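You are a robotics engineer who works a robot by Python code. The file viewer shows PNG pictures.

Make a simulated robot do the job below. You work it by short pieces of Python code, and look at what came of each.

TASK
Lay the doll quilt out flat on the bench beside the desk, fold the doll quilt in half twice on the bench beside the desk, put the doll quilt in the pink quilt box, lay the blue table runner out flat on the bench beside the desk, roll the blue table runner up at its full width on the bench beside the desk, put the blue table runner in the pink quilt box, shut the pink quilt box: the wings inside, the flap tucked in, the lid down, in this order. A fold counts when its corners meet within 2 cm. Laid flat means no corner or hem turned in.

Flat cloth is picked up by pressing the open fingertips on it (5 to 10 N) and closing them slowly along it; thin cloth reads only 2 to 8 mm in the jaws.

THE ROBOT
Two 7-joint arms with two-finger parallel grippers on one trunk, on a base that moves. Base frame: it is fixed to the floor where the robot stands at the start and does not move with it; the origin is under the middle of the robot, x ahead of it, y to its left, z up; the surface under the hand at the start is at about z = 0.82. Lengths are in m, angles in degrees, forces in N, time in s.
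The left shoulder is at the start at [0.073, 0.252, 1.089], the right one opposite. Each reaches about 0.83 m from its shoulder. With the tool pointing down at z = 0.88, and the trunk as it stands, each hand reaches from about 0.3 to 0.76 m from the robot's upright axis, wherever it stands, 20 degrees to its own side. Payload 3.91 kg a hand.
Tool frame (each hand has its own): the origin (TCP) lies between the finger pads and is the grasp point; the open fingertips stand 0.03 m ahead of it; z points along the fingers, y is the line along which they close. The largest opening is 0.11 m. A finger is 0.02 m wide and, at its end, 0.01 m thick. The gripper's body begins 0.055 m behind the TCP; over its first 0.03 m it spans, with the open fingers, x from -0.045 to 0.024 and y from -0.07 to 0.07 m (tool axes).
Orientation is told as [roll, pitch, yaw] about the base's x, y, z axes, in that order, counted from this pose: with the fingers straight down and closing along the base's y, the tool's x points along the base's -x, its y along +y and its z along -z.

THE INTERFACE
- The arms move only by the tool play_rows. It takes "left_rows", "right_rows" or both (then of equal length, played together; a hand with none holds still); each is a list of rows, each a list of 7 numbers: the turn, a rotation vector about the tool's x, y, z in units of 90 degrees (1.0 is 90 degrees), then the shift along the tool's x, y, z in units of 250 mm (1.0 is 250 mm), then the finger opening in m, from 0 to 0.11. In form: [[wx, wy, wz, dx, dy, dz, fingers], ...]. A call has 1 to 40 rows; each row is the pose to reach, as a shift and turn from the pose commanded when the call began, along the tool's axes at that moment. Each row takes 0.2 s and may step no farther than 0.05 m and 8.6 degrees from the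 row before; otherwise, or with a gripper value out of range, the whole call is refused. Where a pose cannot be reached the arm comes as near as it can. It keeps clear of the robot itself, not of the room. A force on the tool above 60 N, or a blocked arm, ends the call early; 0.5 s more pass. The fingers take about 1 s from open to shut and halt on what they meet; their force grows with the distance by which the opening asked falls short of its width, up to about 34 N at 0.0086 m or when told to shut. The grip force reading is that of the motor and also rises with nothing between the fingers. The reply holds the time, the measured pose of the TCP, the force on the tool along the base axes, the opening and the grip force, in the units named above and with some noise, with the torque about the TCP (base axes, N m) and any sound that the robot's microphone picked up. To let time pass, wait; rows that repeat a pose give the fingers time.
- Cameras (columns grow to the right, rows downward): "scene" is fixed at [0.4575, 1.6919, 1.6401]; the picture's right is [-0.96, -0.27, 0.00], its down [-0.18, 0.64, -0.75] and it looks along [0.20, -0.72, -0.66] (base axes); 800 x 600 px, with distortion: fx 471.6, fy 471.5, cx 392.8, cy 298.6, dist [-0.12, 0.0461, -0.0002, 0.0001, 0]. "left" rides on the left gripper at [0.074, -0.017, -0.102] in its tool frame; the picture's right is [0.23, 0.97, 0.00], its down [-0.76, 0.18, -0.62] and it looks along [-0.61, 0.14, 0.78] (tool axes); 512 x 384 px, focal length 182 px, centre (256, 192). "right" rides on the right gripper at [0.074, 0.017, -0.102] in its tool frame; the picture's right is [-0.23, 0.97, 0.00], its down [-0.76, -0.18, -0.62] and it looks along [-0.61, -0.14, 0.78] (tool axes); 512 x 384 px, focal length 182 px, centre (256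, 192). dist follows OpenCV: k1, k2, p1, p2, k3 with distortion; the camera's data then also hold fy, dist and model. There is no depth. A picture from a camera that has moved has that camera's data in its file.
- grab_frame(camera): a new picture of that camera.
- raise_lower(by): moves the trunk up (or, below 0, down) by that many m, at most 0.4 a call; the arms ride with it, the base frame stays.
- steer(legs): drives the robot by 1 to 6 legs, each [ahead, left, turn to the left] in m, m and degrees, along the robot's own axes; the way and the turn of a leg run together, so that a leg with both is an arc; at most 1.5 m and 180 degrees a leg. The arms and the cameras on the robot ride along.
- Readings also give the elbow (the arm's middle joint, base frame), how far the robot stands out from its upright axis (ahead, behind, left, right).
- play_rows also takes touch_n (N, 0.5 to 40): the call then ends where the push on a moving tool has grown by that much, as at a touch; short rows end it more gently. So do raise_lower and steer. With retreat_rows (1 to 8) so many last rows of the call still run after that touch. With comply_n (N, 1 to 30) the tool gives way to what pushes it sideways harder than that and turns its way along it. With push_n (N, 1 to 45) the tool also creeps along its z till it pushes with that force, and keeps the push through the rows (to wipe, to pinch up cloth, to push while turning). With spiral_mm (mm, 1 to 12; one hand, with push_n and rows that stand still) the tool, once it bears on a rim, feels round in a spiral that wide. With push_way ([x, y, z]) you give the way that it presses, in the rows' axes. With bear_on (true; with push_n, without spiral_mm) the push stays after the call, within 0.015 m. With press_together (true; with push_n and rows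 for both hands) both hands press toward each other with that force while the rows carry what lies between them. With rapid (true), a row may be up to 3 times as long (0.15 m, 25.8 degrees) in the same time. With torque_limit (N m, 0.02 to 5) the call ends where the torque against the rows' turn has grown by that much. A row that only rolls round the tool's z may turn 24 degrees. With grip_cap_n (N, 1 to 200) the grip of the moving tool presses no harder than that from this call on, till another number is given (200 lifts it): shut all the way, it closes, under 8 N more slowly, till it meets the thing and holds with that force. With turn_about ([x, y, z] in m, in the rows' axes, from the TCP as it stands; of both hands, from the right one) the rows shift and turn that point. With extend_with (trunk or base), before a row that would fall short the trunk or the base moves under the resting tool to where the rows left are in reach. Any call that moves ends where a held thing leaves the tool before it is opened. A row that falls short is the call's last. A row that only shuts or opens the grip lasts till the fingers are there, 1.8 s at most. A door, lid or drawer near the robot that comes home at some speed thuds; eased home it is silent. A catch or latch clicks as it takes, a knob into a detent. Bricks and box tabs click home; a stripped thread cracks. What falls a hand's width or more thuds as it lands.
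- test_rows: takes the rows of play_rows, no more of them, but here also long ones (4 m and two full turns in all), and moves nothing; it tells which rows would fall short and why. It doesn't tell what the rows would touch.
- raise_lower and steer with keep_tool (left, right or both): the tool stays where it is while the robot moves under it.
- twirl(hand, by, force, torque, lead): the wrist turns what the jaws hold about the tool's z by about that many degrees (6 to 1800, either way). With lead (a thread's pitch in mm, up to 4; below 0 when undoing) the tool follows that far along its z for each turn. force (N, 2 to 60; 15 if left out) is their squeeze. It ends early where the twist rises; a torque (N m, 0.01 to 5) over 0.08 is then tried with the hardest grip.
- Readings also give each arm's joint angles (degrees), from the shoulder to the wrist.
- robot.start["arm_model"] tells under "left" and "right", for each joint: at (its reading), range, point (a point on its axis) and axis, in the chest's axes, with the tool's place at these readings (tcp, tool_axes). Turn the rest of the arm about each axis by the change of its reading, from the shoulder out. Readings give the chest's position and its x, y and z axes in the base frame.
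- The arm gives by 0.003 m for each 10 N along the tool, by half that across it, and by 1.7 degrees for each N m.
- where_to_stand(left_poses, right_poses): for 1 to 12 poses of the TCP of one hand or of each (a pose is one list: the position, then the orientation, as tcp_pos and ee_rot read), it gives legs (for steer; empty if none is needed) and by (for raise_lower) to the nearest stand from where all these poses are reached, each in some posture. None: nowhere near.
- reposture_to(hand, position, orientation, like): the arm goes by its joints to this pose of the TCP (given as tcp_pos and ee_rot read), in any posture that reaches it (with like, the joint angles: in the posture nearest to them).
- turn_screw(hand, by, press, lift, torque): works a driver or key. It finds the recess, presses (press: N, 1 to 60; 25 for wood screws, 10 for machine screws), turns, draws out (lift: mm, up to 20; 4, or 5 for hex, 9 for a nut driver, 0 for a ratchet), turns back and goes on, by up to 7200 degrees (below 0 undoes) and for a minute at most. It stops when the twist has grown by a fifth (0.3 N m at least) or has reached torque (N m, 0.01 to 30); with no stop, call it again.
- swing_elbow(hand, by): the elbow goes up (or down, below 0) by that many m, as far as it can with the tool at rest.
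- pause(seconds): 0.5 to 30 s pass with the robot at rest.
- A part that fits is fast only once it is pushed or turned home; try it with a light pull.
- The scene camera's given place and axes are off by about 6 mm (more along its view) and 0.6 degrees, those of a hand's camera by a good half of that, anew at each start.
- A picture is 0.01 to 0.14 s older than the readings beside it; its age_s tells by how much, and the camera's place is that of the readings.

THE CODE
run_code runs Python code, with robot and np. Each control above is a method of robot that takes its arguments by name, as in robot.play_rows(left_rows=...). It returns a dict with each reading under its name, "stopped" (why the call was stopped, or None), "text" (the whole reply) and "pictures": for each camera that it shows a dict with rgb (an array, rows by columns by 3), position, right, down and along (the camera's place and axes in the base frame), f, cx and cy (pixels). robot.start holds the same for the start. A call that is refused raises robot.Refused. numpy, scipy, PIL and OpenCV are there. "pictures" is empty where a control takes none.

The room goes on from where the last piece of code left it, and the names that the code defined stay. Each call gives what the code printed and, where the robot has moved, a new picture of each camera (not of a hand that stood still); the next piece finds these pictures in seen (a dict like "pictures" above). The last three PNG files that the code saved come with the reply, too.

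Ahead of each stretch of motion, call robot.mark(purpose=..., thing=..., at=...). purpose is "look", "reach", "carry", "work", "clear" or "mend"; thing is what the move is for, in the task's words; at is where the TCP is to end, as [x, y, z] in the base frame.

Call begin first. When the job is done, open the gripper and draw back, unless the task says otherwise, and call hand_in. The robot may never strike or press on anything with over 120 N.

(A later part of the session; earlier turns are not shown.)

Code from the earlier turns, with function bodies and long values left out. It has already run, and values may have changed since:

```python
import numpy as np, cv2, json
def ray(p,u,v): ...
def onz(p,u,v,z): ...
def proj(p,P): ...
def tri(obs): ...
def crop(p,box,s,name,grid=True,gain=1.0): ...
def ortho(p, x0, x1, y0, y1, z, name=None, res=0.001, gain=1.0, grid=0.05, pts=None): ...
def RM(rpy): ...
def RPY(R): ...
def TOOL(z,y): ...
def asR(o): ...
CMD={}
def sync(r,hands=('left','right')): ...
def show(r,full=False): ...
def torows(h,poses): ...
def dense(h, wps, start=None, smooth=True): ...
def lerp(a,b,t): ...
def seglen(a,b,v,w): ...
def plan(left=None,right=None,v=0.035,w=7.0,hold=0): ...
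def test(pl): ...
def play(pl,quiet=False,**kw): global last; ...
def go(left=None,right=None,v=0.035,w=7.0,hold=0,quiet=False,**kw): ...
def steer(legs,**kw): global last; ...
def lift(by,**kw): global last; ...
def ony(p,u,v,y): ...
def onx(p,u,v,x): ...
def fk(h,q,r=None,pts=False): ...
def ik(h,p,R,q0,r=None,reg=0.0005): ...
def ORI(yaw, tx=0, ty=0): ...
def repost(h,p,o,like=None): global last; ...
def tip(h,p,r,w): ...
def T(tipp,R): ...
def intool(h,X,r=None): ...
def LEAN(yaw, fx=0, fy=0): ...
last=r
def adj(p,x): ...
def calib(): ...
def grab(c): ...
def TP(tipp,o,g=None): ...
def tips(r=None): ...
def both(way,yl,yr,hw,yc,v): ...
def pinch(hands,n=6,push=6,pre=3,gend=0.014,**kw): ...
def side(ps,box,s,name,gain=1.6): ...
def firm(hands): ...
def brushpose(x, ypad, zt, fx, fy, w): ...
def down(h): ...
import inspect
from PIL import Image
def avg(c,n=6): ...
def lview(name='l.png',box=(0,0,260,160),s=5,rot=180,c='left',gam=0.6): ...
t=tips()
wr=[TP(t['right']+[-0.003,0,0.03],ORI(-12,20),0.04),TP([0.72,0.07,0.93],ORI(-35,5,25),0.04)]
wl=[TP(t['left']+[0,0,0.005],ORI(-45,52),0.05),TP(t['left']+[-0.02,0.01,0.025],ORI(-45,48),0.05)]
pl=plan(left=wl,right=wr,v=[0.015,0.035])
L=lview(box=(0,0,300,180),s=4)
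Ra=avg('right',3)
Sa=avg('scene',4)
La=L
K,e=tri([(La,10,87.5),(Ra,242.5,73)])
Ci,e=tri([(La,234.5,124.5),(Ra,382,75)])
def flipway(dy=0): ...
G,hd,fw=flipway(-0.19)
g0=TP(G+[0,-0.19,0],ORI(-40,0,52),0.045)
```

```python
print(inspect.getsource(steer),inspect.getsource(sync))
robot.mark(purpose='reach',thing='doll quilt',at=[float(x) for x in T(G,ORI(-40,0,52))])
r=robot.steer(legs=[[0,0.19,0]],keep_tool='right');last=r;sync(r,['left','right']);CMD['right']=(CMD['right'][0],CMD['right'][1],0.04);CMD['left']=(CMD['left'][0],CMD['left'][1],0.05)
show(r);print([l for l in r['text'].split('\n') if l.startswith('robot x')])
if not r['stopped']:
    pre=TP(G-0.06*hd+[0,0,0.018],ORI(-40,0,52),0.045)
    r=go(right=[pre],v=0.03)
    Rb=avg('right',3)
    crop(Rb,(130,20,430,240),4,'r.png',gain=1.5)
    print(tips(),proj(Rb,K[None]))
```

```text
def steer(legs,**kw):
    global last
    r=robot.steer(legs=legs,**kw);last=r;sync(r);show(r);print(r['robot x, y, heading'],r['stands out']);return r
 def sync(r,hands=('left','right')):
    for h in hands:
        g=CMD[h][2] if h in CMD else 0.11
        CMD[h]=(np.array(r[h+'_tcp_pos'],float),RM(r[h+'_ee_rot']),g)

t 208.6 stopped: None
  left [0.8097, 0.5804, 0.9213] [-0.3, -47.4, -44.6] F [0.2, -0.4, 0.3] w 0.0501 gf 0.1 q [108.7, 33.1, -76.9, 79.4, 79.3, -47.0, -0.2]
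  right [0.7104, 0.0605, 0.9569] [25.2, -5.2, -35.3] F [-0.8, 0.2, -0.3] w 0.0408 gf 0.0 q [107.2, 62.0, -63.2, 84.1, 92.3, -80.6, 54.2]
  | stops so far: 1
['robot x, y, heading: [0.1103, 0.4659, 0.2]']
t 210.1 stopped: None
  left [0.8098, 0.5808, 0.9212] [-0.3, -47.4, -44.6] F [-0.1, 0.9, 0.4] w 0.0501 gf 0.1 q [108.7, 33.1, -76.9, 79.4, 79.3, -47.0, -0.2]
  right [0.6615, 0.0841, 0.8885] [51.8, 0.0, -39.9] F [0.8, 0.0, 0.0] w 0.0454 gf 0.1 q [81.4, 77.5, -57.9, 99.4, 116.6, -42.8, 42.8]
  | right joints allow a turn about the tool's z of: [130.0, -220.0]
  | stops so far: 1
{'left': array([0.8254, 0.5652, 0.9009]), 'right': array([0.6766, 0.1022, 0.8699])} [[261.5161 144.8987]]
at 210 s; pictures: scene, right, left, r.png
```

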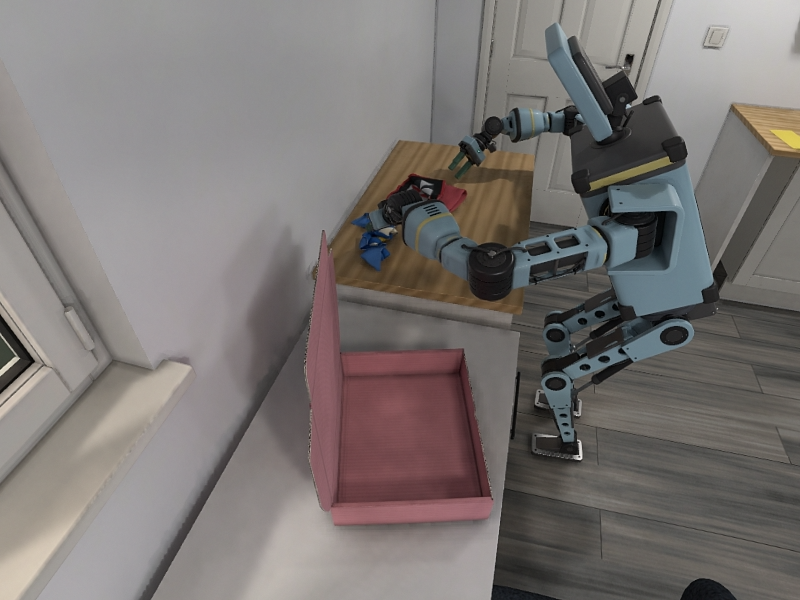

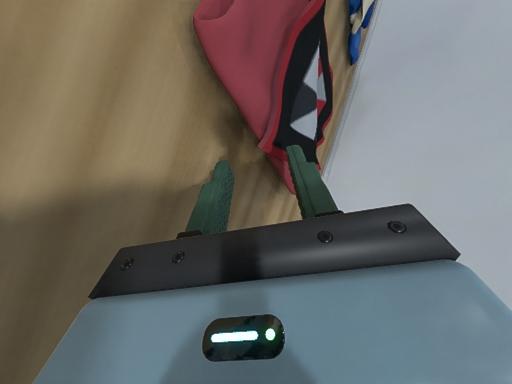

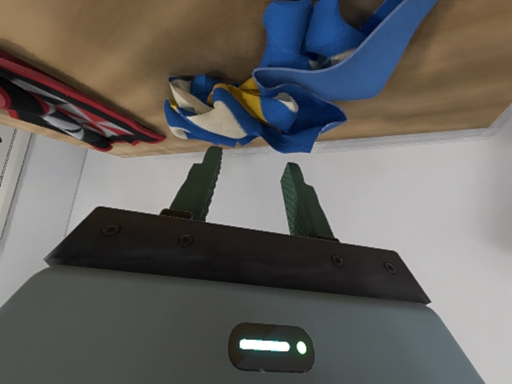

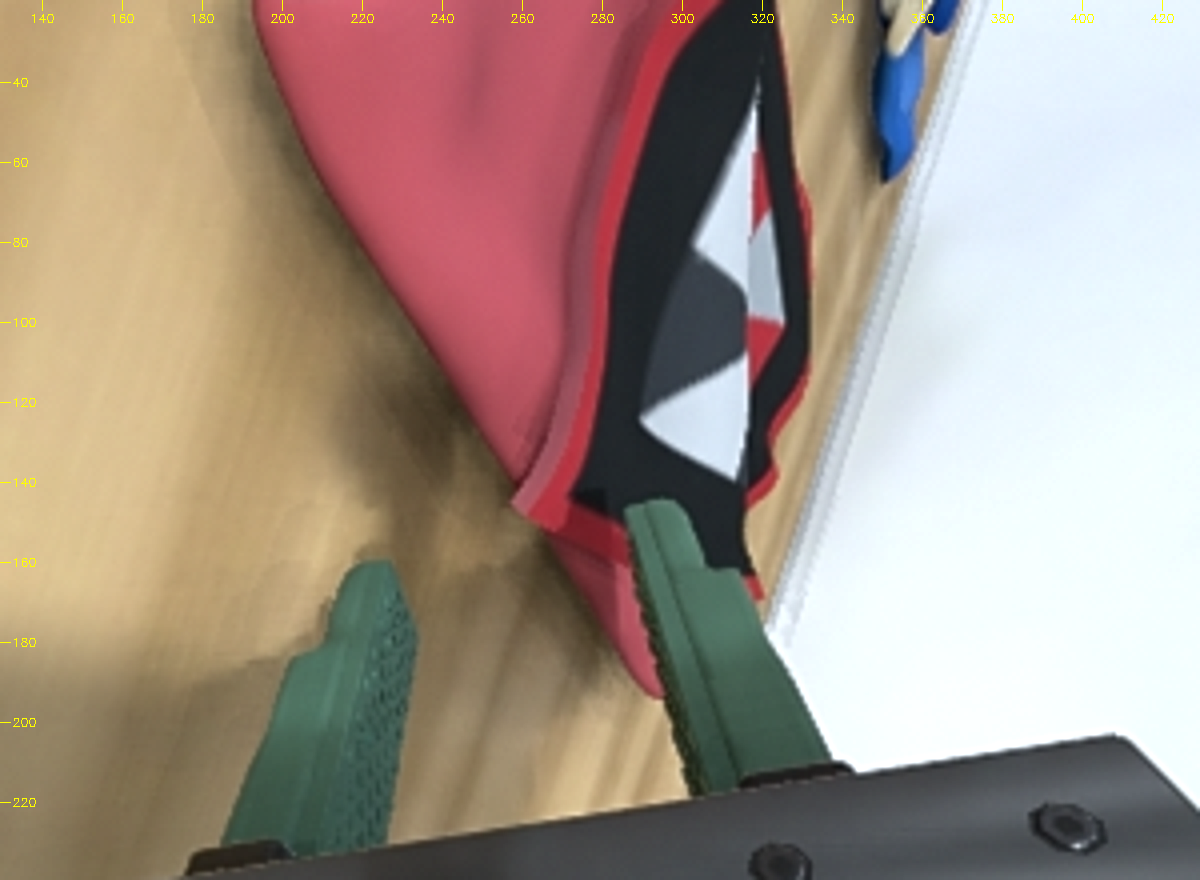

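```python
Lb=avg('left',3)
print('K',tri([(Ra,242.5,73),(Rb,259,146.5)]),tri([(La,10,87.5),(Ra,242.5,73),(Rb,259,146.5)]))
print('black corner',tri([(Ra,256,73),(Rb,272,143)]))
print('blk',tri([(Ra,290,62.5),(Rb,289,124)]))
for uv in[(200,38),(215,72),(240,111),(255,135),(270,160),(290,192)]:
    print(uv,onz(Rb,*uv,0.824),onz(Rb,*uv,0.828))
```

```text
K (array([0.7007, 0.127 , 0.8475]), [0.0007, 0.0007]) (array([0.6951, 0.1253, 0.8536]), [0.0025, 0.0033, 0.0015])
black corner (array([0.7086, 0.1348, 0.8559]), [0.0005, 0.0005])
blk (array([0.7346, 0.1689, 0.8513]), [0.0004, 0.0004])
(200, 38) [0.6234 0.1777 0.824 ] [0.6216 0.1749 0.828 ]
(215, 72) [0.6436 0.1661 0.824 ] [0.6412 0.1637 0.828 ]
(240, 111) [0.6827 0.1544 0.824 ] [0.6793 0.1523 0.828 ]
(255, 135) [0.7154 0.1442 0.824 ] [0.711  0.1424 0.828 ]
(270, 160) [0.7595 0.1294 0.824 ] [0.7539 0.128  0.828 ]
(290, 192) [0.8464 0.1019 0.824 ] [0.8384 0.1012 0.828 ]
at 210 s; pictures: none, as the robot has not moved
```

```python
G=np.array([0.716,0.148,0.853]);o=ORI(-40,0,52)
robot.mark(purpose='reach',thing='doll quilt',at=[float(x) for x in T(G,o)])
r=go(right=[TP(G-0.025*hd+[0,0,0.003],o,0.045),TP(G,o,0.045),TP(G+0.002*hd,o,0.02),TP(G+0.002*hd+[0,0,0.002],o,0.0)],v=0.02,hold=1,grip_cap_n=30)
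Rc=avg('right',3)
crop(Rc,(130,20,430,240),4,'r.png',gain=1.5)
print(tips())
```

```text
t 211.9 stopped: None
  left [0.8097, 0.5807, 0.9213] [-0.3, -47.4, -44.6] F [0.4, 0.5, -0.8] w 0.0501 gf 0.0 q [108.7, 33.1, -76.9, 79.4, 79.3, -47.0, -0.2]
  right [0.703, 0.1316, 0.8717] [51.8, 0.1, -39.8] F [-0.1, -0.1, 0.4] w 0.006 gf 13.4 q [84.9, 66.9, -59.8, 94.7, 106.7, -43.1, 50.4]
  | right joints allow a turn about the tool's z of: [120.0, -220.0]
  | stops so far: 1
{'left': array([0.8253, 0.5651, 0.901 ]), 'right': array([0.7181, 0.1497, 0.8531])}
at 212 s; pictures: scene, right, r.png
```

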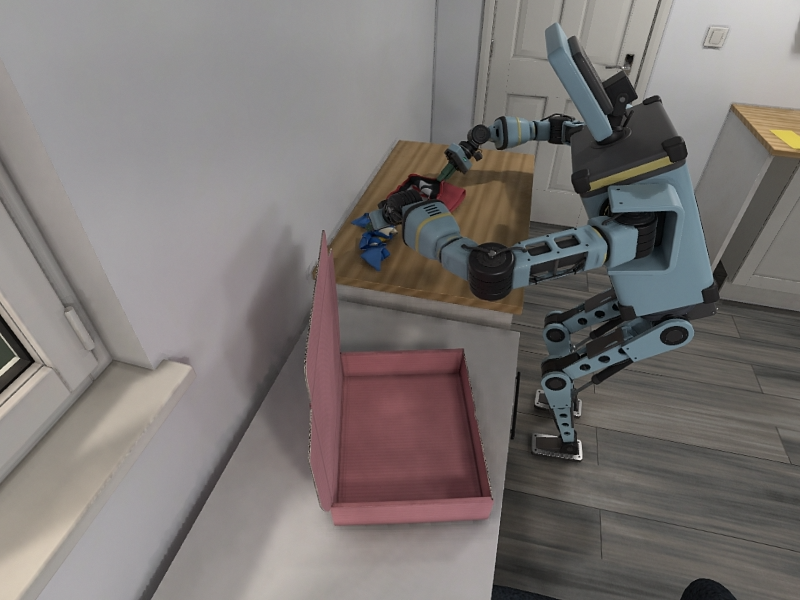

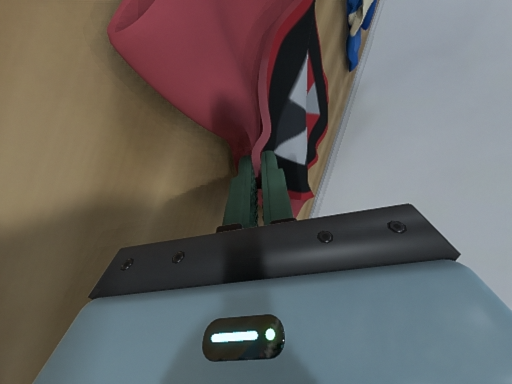

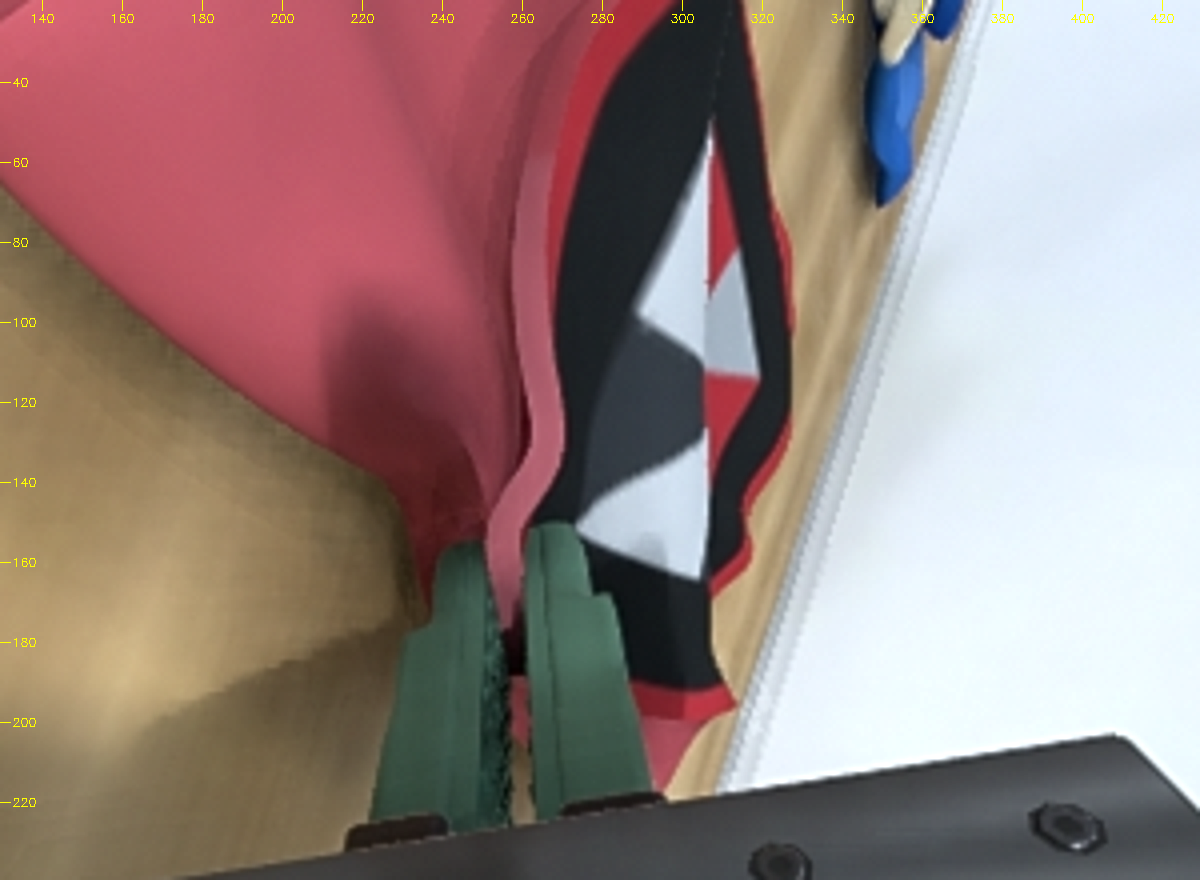

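```python
G=tips()['right']
fw=[TP(G+[0.008,0.010,0.03],ORI(-40,0,47),0),TP(G+[0.04,0.042,0.068],ORI(-42,8,33),0),TP(G+[0.088,0.085,0.065],ORI(-46,18,15),0),TP([0.842,0.268,0.878],ORI(-50,26,-4),0)]
pl=plan(right=fw,v=0.02,w=6);test(pl)
robot.mark(purpose='work',thing='doll quilt',at=[float(x) for x in fw[-1][0]])
r=play(pl,grip_cap_n=30)
Rd=avg('right',3);Ld=lview(box=(0,20,220,180),s=5);Sd=avg('scene',3)
crop(Rd,(100,0,450,240),3,'r.png',gain=1.5)
print(tips())
```

```text
N 14 every row is in reach
t 215.4 stopped: None
  left [0.8097, 0.5809, 0.9213] [-0.3, -47.4, -44.6] F [-0.3, -0.4, 0.6] w 0.0501 gf 0.2 q [108.3, 33.0, -77.1, 79.2, 79.2, -46.7, -0.4]
  right [0.8349, 0.2803, 0.9036] [-4.6, -26.3, -49.9] F [0.2, 0.9, -0.2] w 0.0045 gf 27.2 q [118.2, 4.4, -87.1, 36.0, 59.9, -90.4, 82.5]
  | right joints allow a turn about the tool's z of: [90.0, -250.0]
  | stops so far: 1
{'left': array([0.8253, 0.5653, 0.901 ]), 'right': array([0.8416, 0.2686, 0.8768])}
at 216 s; pictures: scene, right, l.png, r.png
```

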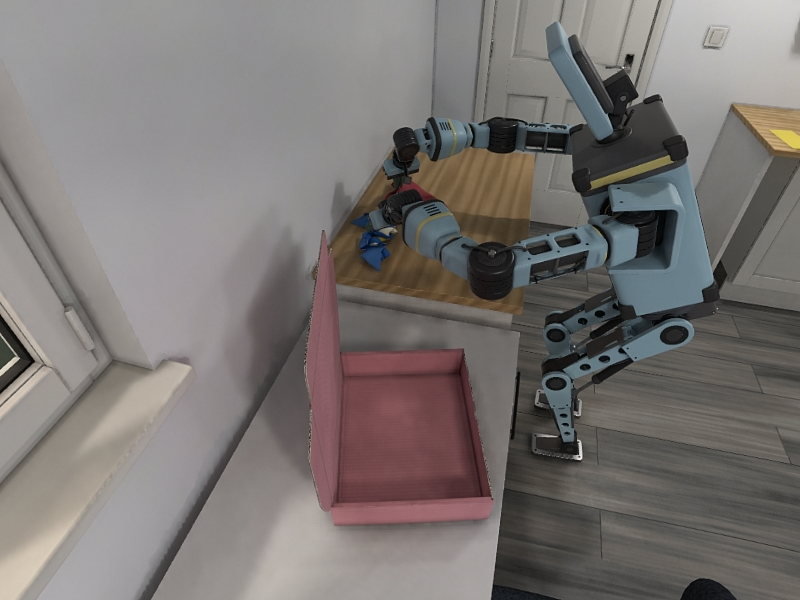

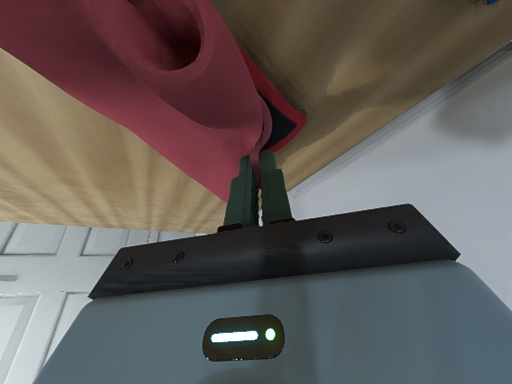

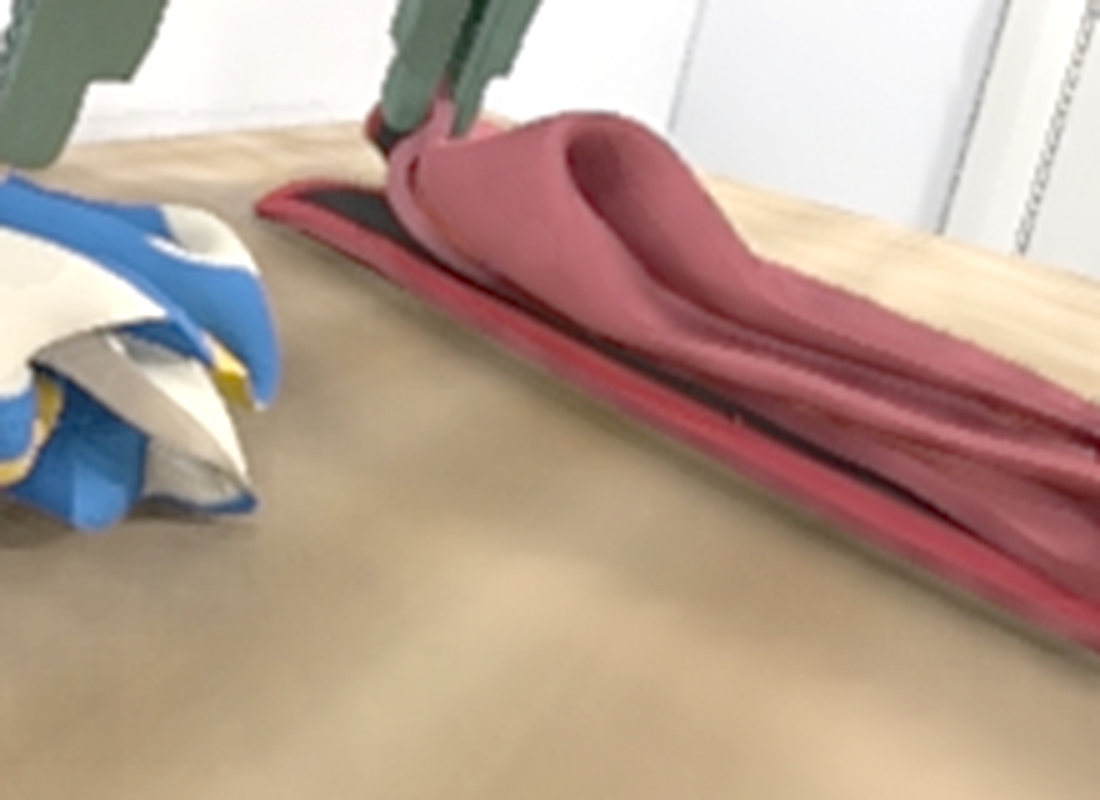

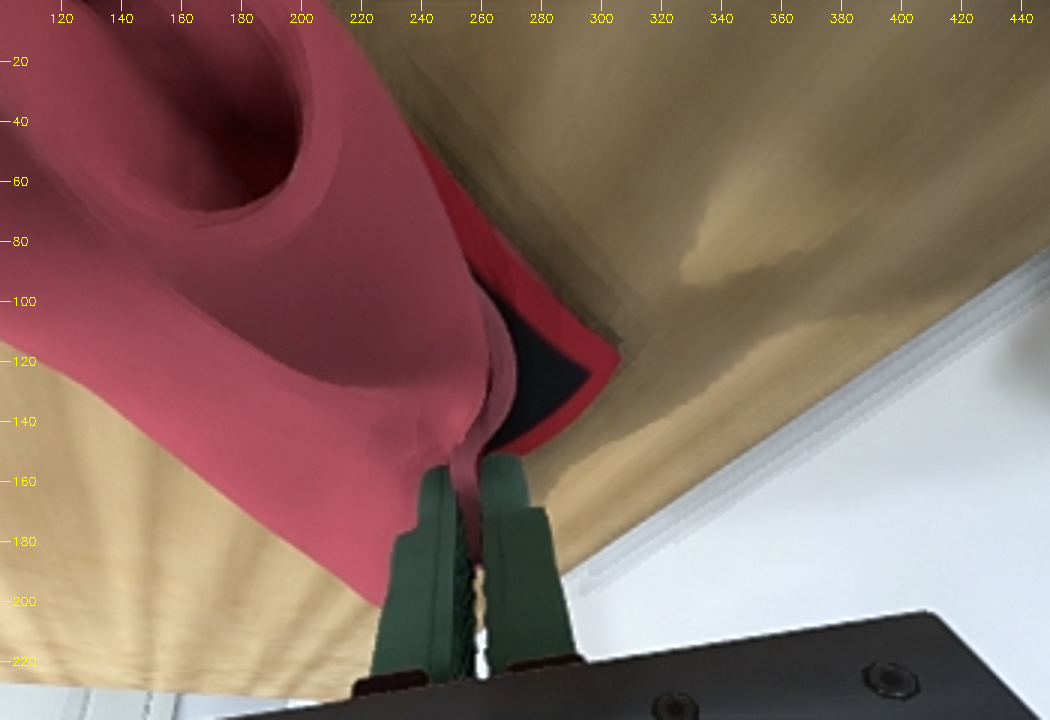

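```python
im=Image.fromarray(Ld['rgb']).crop((0,0,260,200)).resize((1300,1000),Image.LANCZOS).rotate(180)
Image.fromarray((np.clip((np.array(im)/255.)**0.7*1.3,0,1)*255).astype(np.uint8)).save('l.png')
im=Image.fromarray(Rd['rgb']).crop((0,0,400,240)).resize((1400,840),Image.LANCZOS).rotate(180)
Image.fromarray((np.clip((np.array(im)/255.)**0.7*1.3,0,1)*255).astype(np.uint8)).save('r.png')
crop(Sd,(380,150,480,225),10,'s.png',gain=1.6)
for uv in[(0,50),(50,82),(100,112),(150,147),(225,200)]:
    print(uv,onz(Rd,*uv,0.83),onz(Rd,*uv,0.85),onz(Rd,*uv,0.87))
print(tri([(Rd,306,119),(Ld,220-256/5-.5,180-209/5-.5)]))
```

```text
(0, 50) [0.6757 0.2544 0.83  ] [0.6922 0.2734 0.85  ] [0.7087 0.2924 0.87  ]
(50, 82) [0.6934 0.2402 0.83  ] [0.7072 0.2614 0.85  ] [0.7211 0.2826 0.87  ]
(100, 112) [0.7188 0.223  0.83  ] [0.7287 0.2468 0.85  ] [0.7387 0.2706 0.87  ]
(150, 147) [0.7555 0.1889 0.83  ] [0.7599 0.2178 0.85  ] [0.7643 0.2468 0.87  ]
(225, 200) [0.876  0.0754 0.83  ] [0.8622 0.1215 0.85  ] [0.8484 0.1677 0.87  ]
(array([0.8815, 0.2918, 0.8308]), [0.0033, 0.0033])
at 216 s; pictures: l.png, r.png, s.png
```

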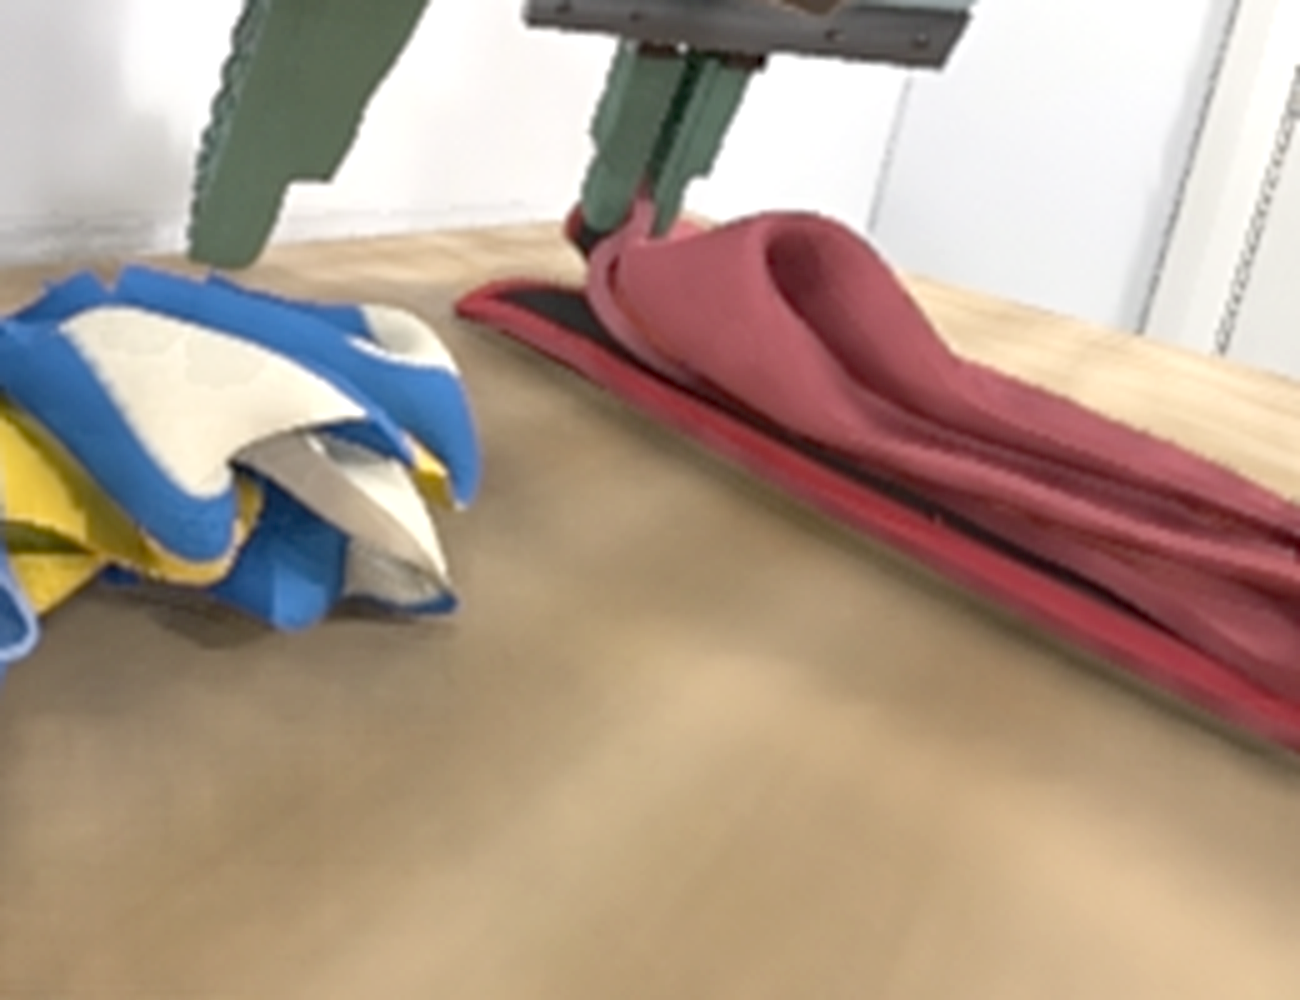

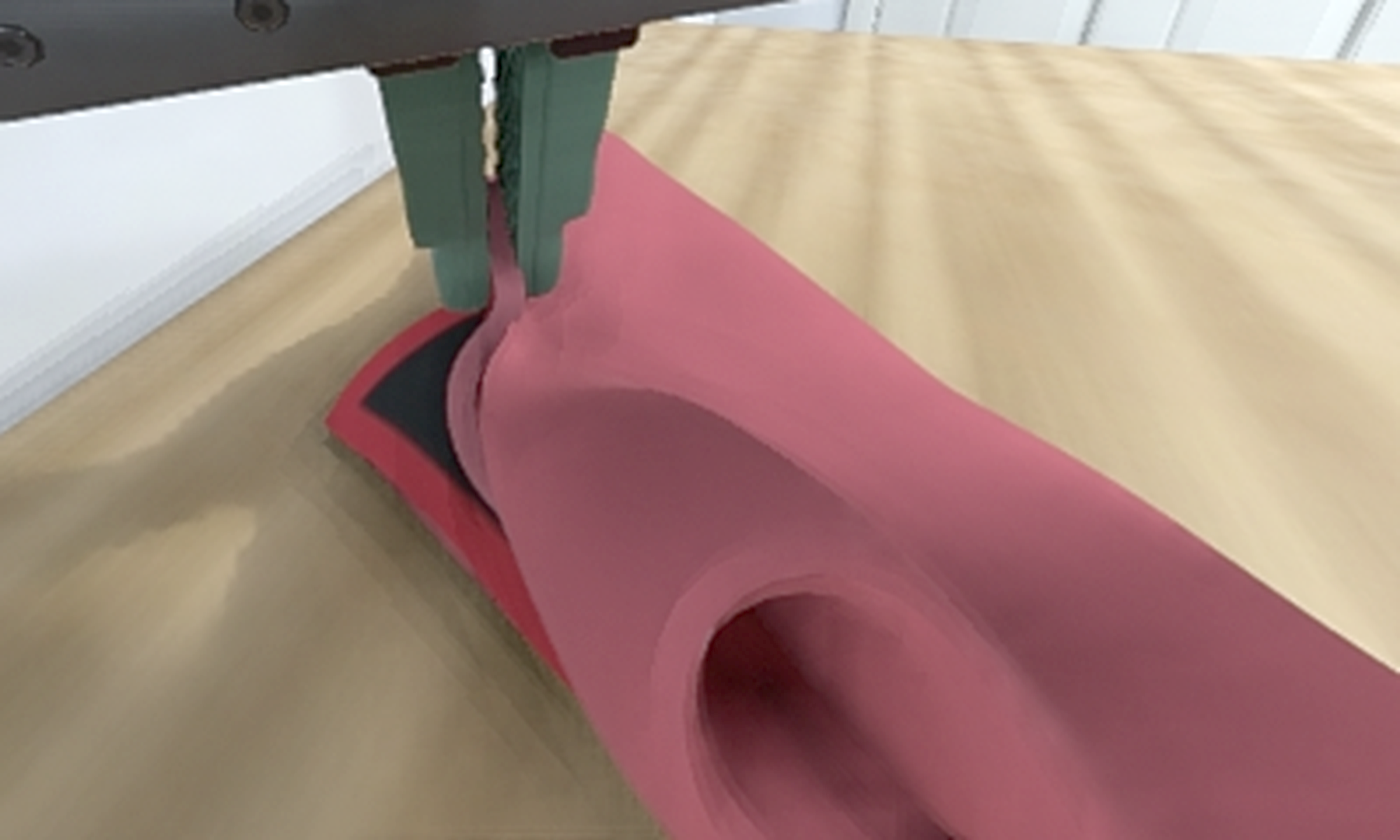

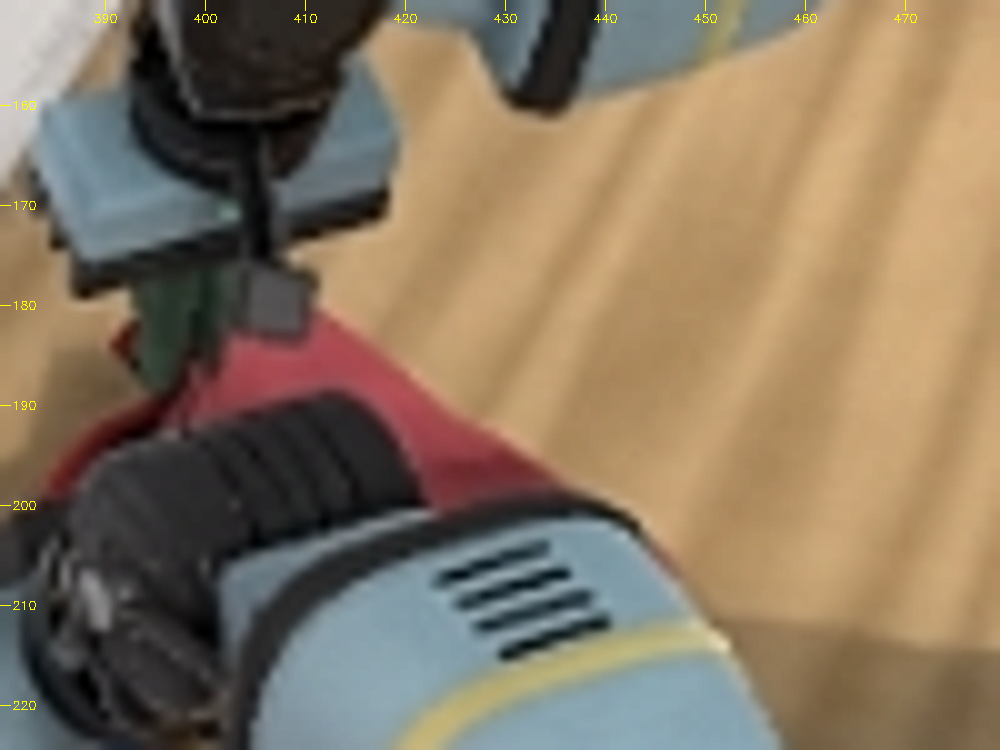

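```python
back=fw[-2::-1]+[TP(G+[-0.003,-0.004,0.0],ORI(-40,0,52),0)]
pl=plan(right=back,v=0.02,w=6)
robot.mark(purpose='mend',thing='doll quilt',at=[float(x) for x in back[-1][0]])
r=play(pl,grip_cap_n=30)
Re=avg('right',3);Le=lview(box=(0,0,220,180),s=5);Se=avg('scene',3)
im=Image.fromarray(Re['rgb']).crop((60,0,400,240)).resize((1190,840),Image.LANCZOS).rotate(180)
Image.fromarray((np.clip((np.array(im)/255.)**0.7*1.3,0,1)*255).astype(np.uint8)).save('r.png')
crop(Se,(380,150,480,225),10,'s.png',gain=1.6)
print(tips())
```

```text
t 219.3 stopped: None
  left [0.8097, 0.5808, 0.9213] [-0.3, -47.4, -44.6] F [1.0, 0.0, 0.3] w 0.0501 gf 0.0 q [108.9, 33.1, -76.8, 79.5, 79.3, -47.2, -0.1]
  right [0.7001, 0.1278, 0.8713] [52.1, -0.1, -40.0] F [0.9, 0.3, -0.1] w 0.0038 gf 26.0 q [86.0, 68.2, -61.5, 95.3, 108.0, -42.0, 49.7]
  | right joints allow a turn about the tool's z of: [130.0, -220.0]
  | stops so far: 1
{'left': array([0.8253, 0.5652, 0.901 ]), 'right': array([0.7153, 0.1459, 0.8529])}
at 219 s; pictures: scene, right, l.png, r.png, s.png
```

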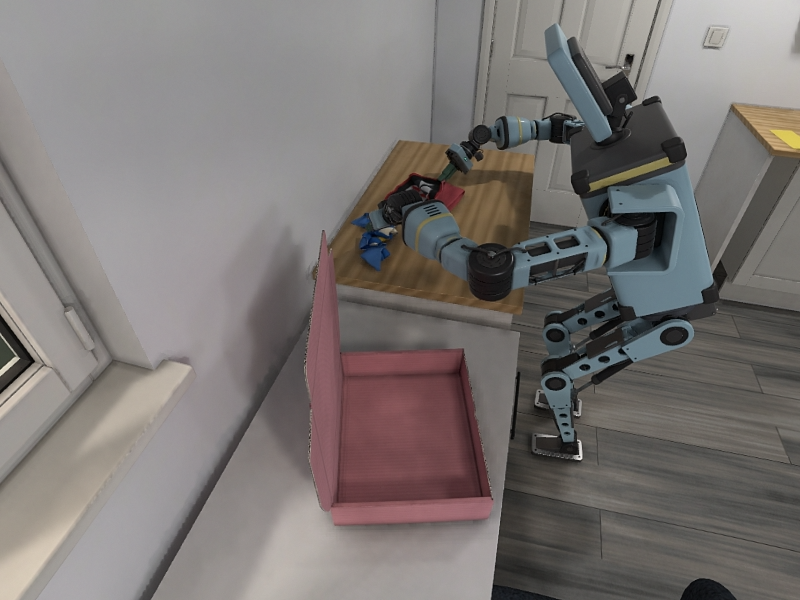

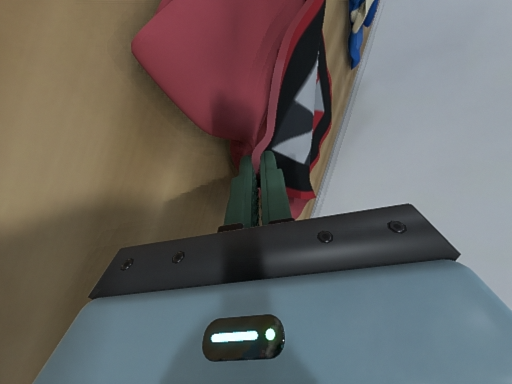

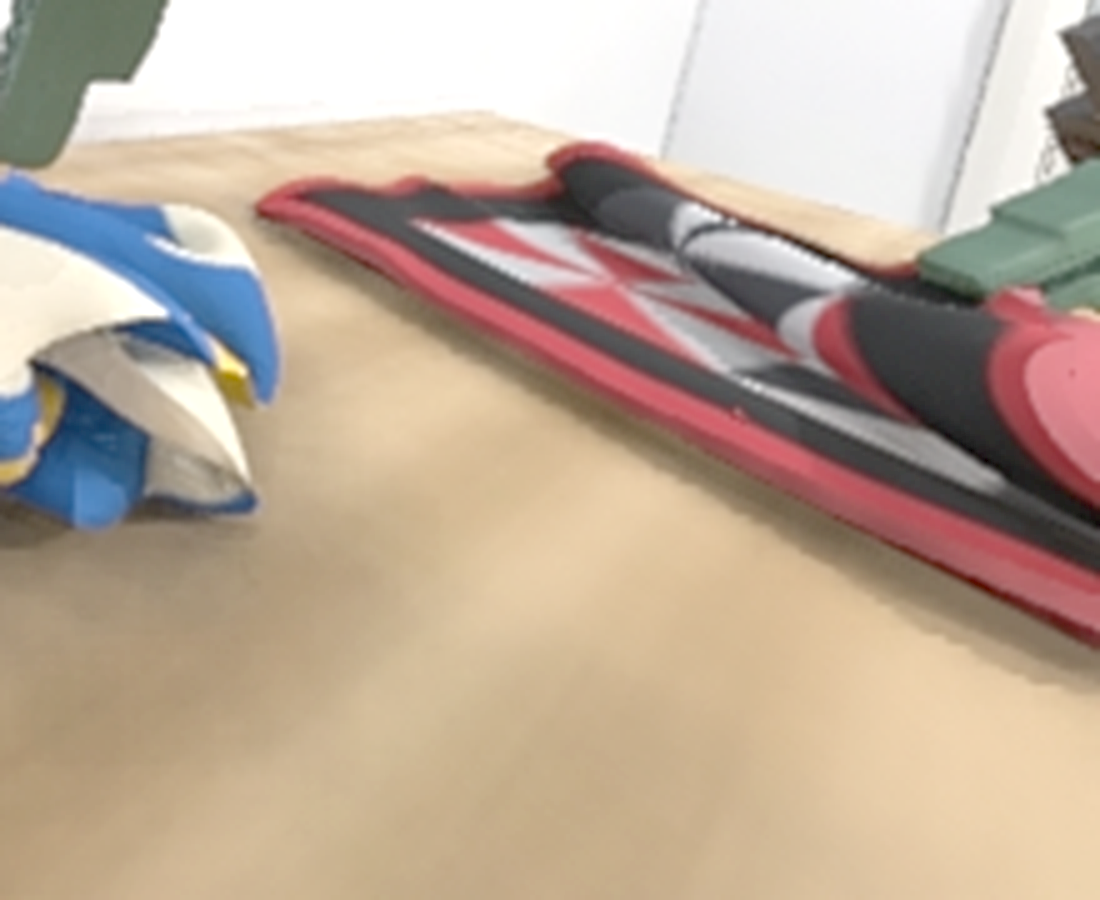

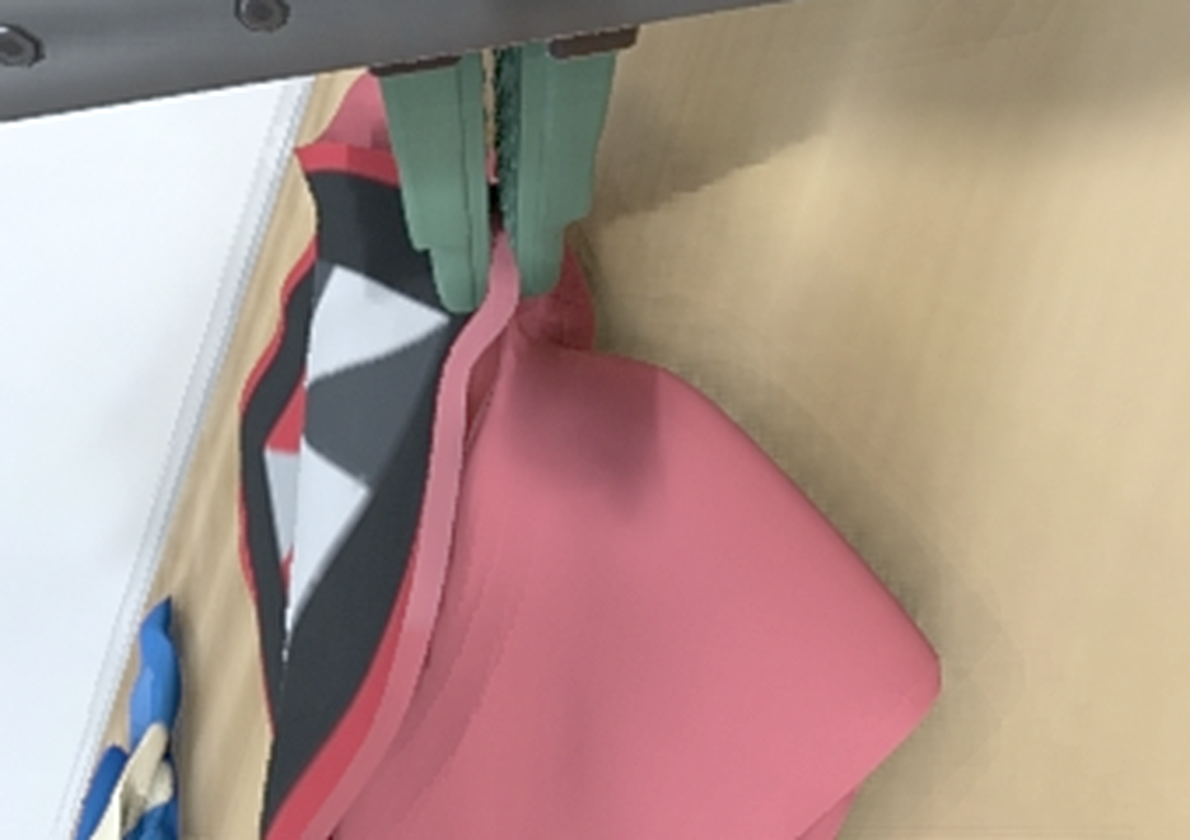

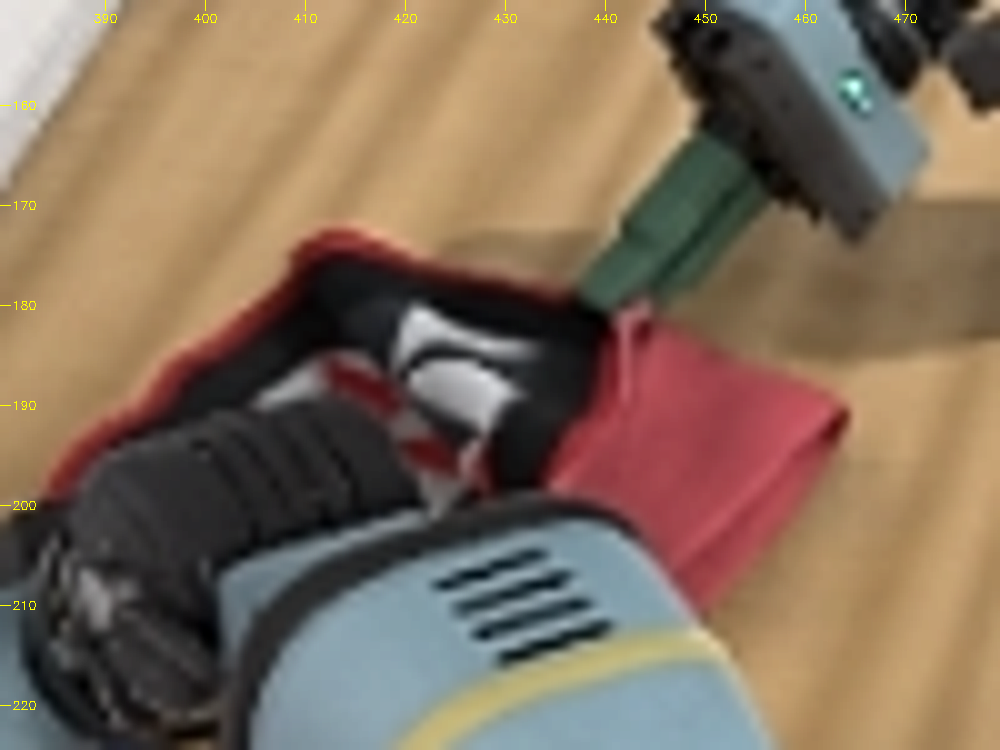

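```python
o=ORI(-40,0,52);G=tips()['right']
w1=[TP(G+[0,0,0.001],o,0.016),TP(G-0.005*hd+[0,0,0.003],o,0.026),TP(G-0.006*hd+[0,0,0.020],o,0.026)]
robot.mark(purpose='mend',thing='doll quilt',at=[float(x) for x in w1[-1][0]])
r=go(right=w1,v=0.008)
def rview(name='r.png',box=(60,0,400,240),s=3.5,c='right',gam=0.7,rot=180):
    P=avg(c,3)
    im=Image.fromarray(P['rgb']).crop(box).resize((int((box[2]-box[0])*s),int((box[3]-box[1])*s)),Image.LANCZOS).rotate(rot)
    Image.fromarray((np.clip((np.array(im)/255.)**gam*1.25,0,1)*255).astype(np.uint8)).save(name);return P
Rf=rview(box=(150,60,370,230),s=5);print(tips())
```

```text
t 221.1 stopped: None
  left [0.8097, 0.5807, 0.9213] [-0.3, -47.4, -44.6] F [0.3, -0.2, -0.1] w 0.0501 gf 0.0 q [108.9, 33.1, -76.8, 79.5, 79.3, -47.2, -0.1]
  right [0.6966, 0.1219, 0.8913] [51.9, 0.0, -40.0] F [-0.5, 0.4, -0.2] w 0.026 gf 0.1 q [87.2, 69.6, -60.4, 96.5, 108.3, -44.1, 51.1]
  | right joints allow a turn about the tool's z of: [120.0, -220.0]
  | stops so far: 1
{'left': array([0.8253, 0.5651, 0.901 ]), 'right': array([0.7118, 0.14  , 0.8728])}
at 221 s; pictures: scene, right, r.png
```

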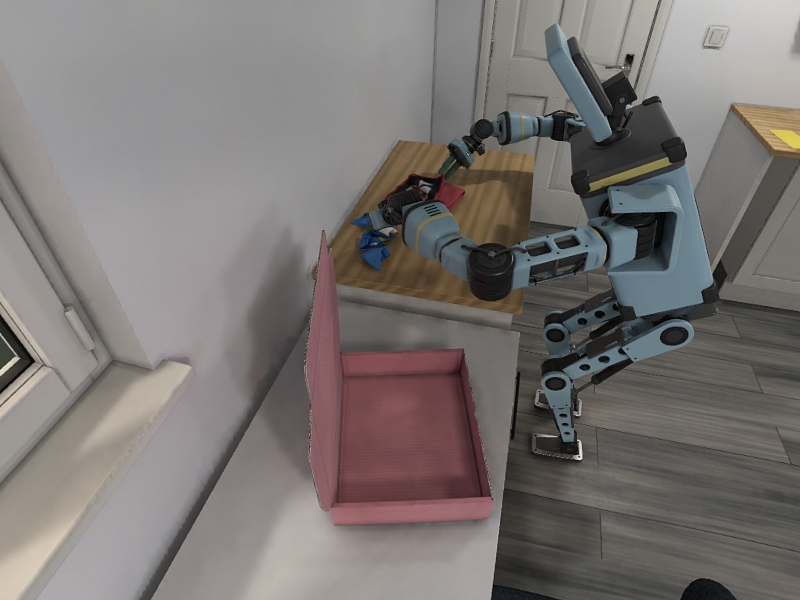

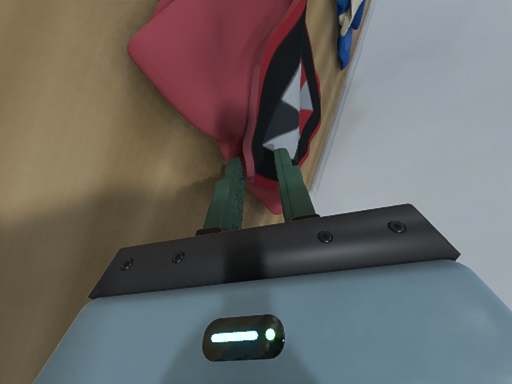

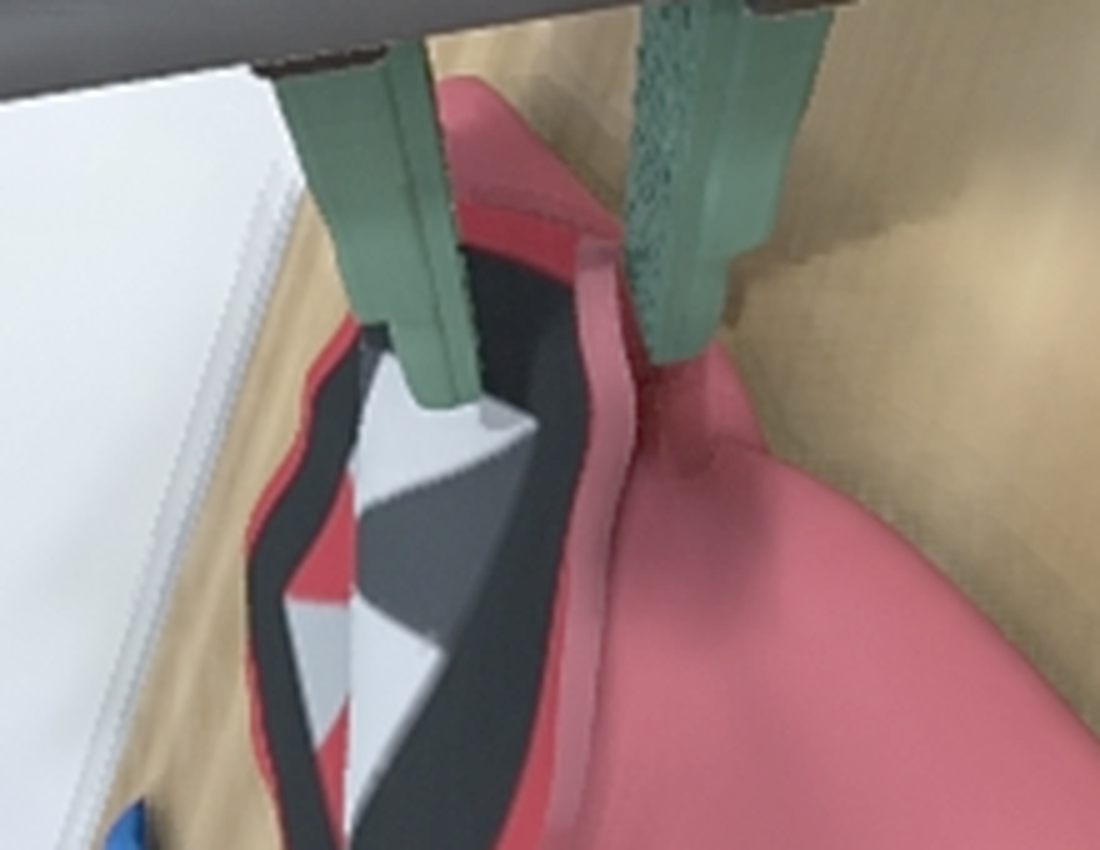

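```python
G2=tips()['right']
w1=[TP(G2+[0,0,0.003],o,0.012),TP(G2+[0,0,0.004],o,0.0)]
pl=plan(right=w1,v=0.008,hold=1)
robot.mark(purpose='mend',thing='doll quilt',at=[float(x) for x in T(G2+[0.015,0.018,0.03],ORI(-40,2,45))])
r=play(pl,grip_cap_n=30)
r=go(right=[TP(G2+[0.015,0.018,0.03],ORI(-40,2,45),0)],v=0.015,grip_cap_n=30)
Rf=rview(box=(150,60,370,230),s=5);print(tips())
```

```text
t 222.1 stopped: None
  left [0.8097, 0.5807, 0.9213] [-0.3, -47.4, -44.6] F [-0.5, -0.5, -0.2] w 0.0501 gf 0.2 q [108.9, 33.1, -76.8, 79.5, 79.3, -47.2, -0.1]
  right [0.6975, 0.1212, 0.8948] [51.9, 0.0, -40.0] F [0.1, -0.6, -0.9] w 0.0023 gf 34.2 q [87.5, 69.7, -60.2, 96.5, 108.4, -44.5, 51.3]
  | right joints allow a turn about the tool's z of: [120.0, -220.0]
  | stops so far: 1
t 223.8 stopped: None
  left [0.8097, 0.5807, 0.9213] [-0.3, -47.4, -44.6] F [0.1, -0.2, 0.1] w 0.0501 gf 0.0 q [108.9, 33.1, -76.8, 79.5, 79.3, -47.2, -0.1]
  right [0.7129, 0.1433, 0.9226] [45.1, -2.0, -39.9] F [0.1, 0.5, -0.4] w 0.0023 gf 33.8 q [96.1, 64.8, -62.1, 96.4, 97.3, -54.1, 62.9]
  | right joints allow a turn about the tool's z of: [110.0, -230.0]
  | stops so far: 1
{'left': array([0.8253, 0.5651, 0.901 ]), 'right': array([0.7271, 0.1591, 0.9014])}
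at 224 s; pictures: scene, right, r.png
```

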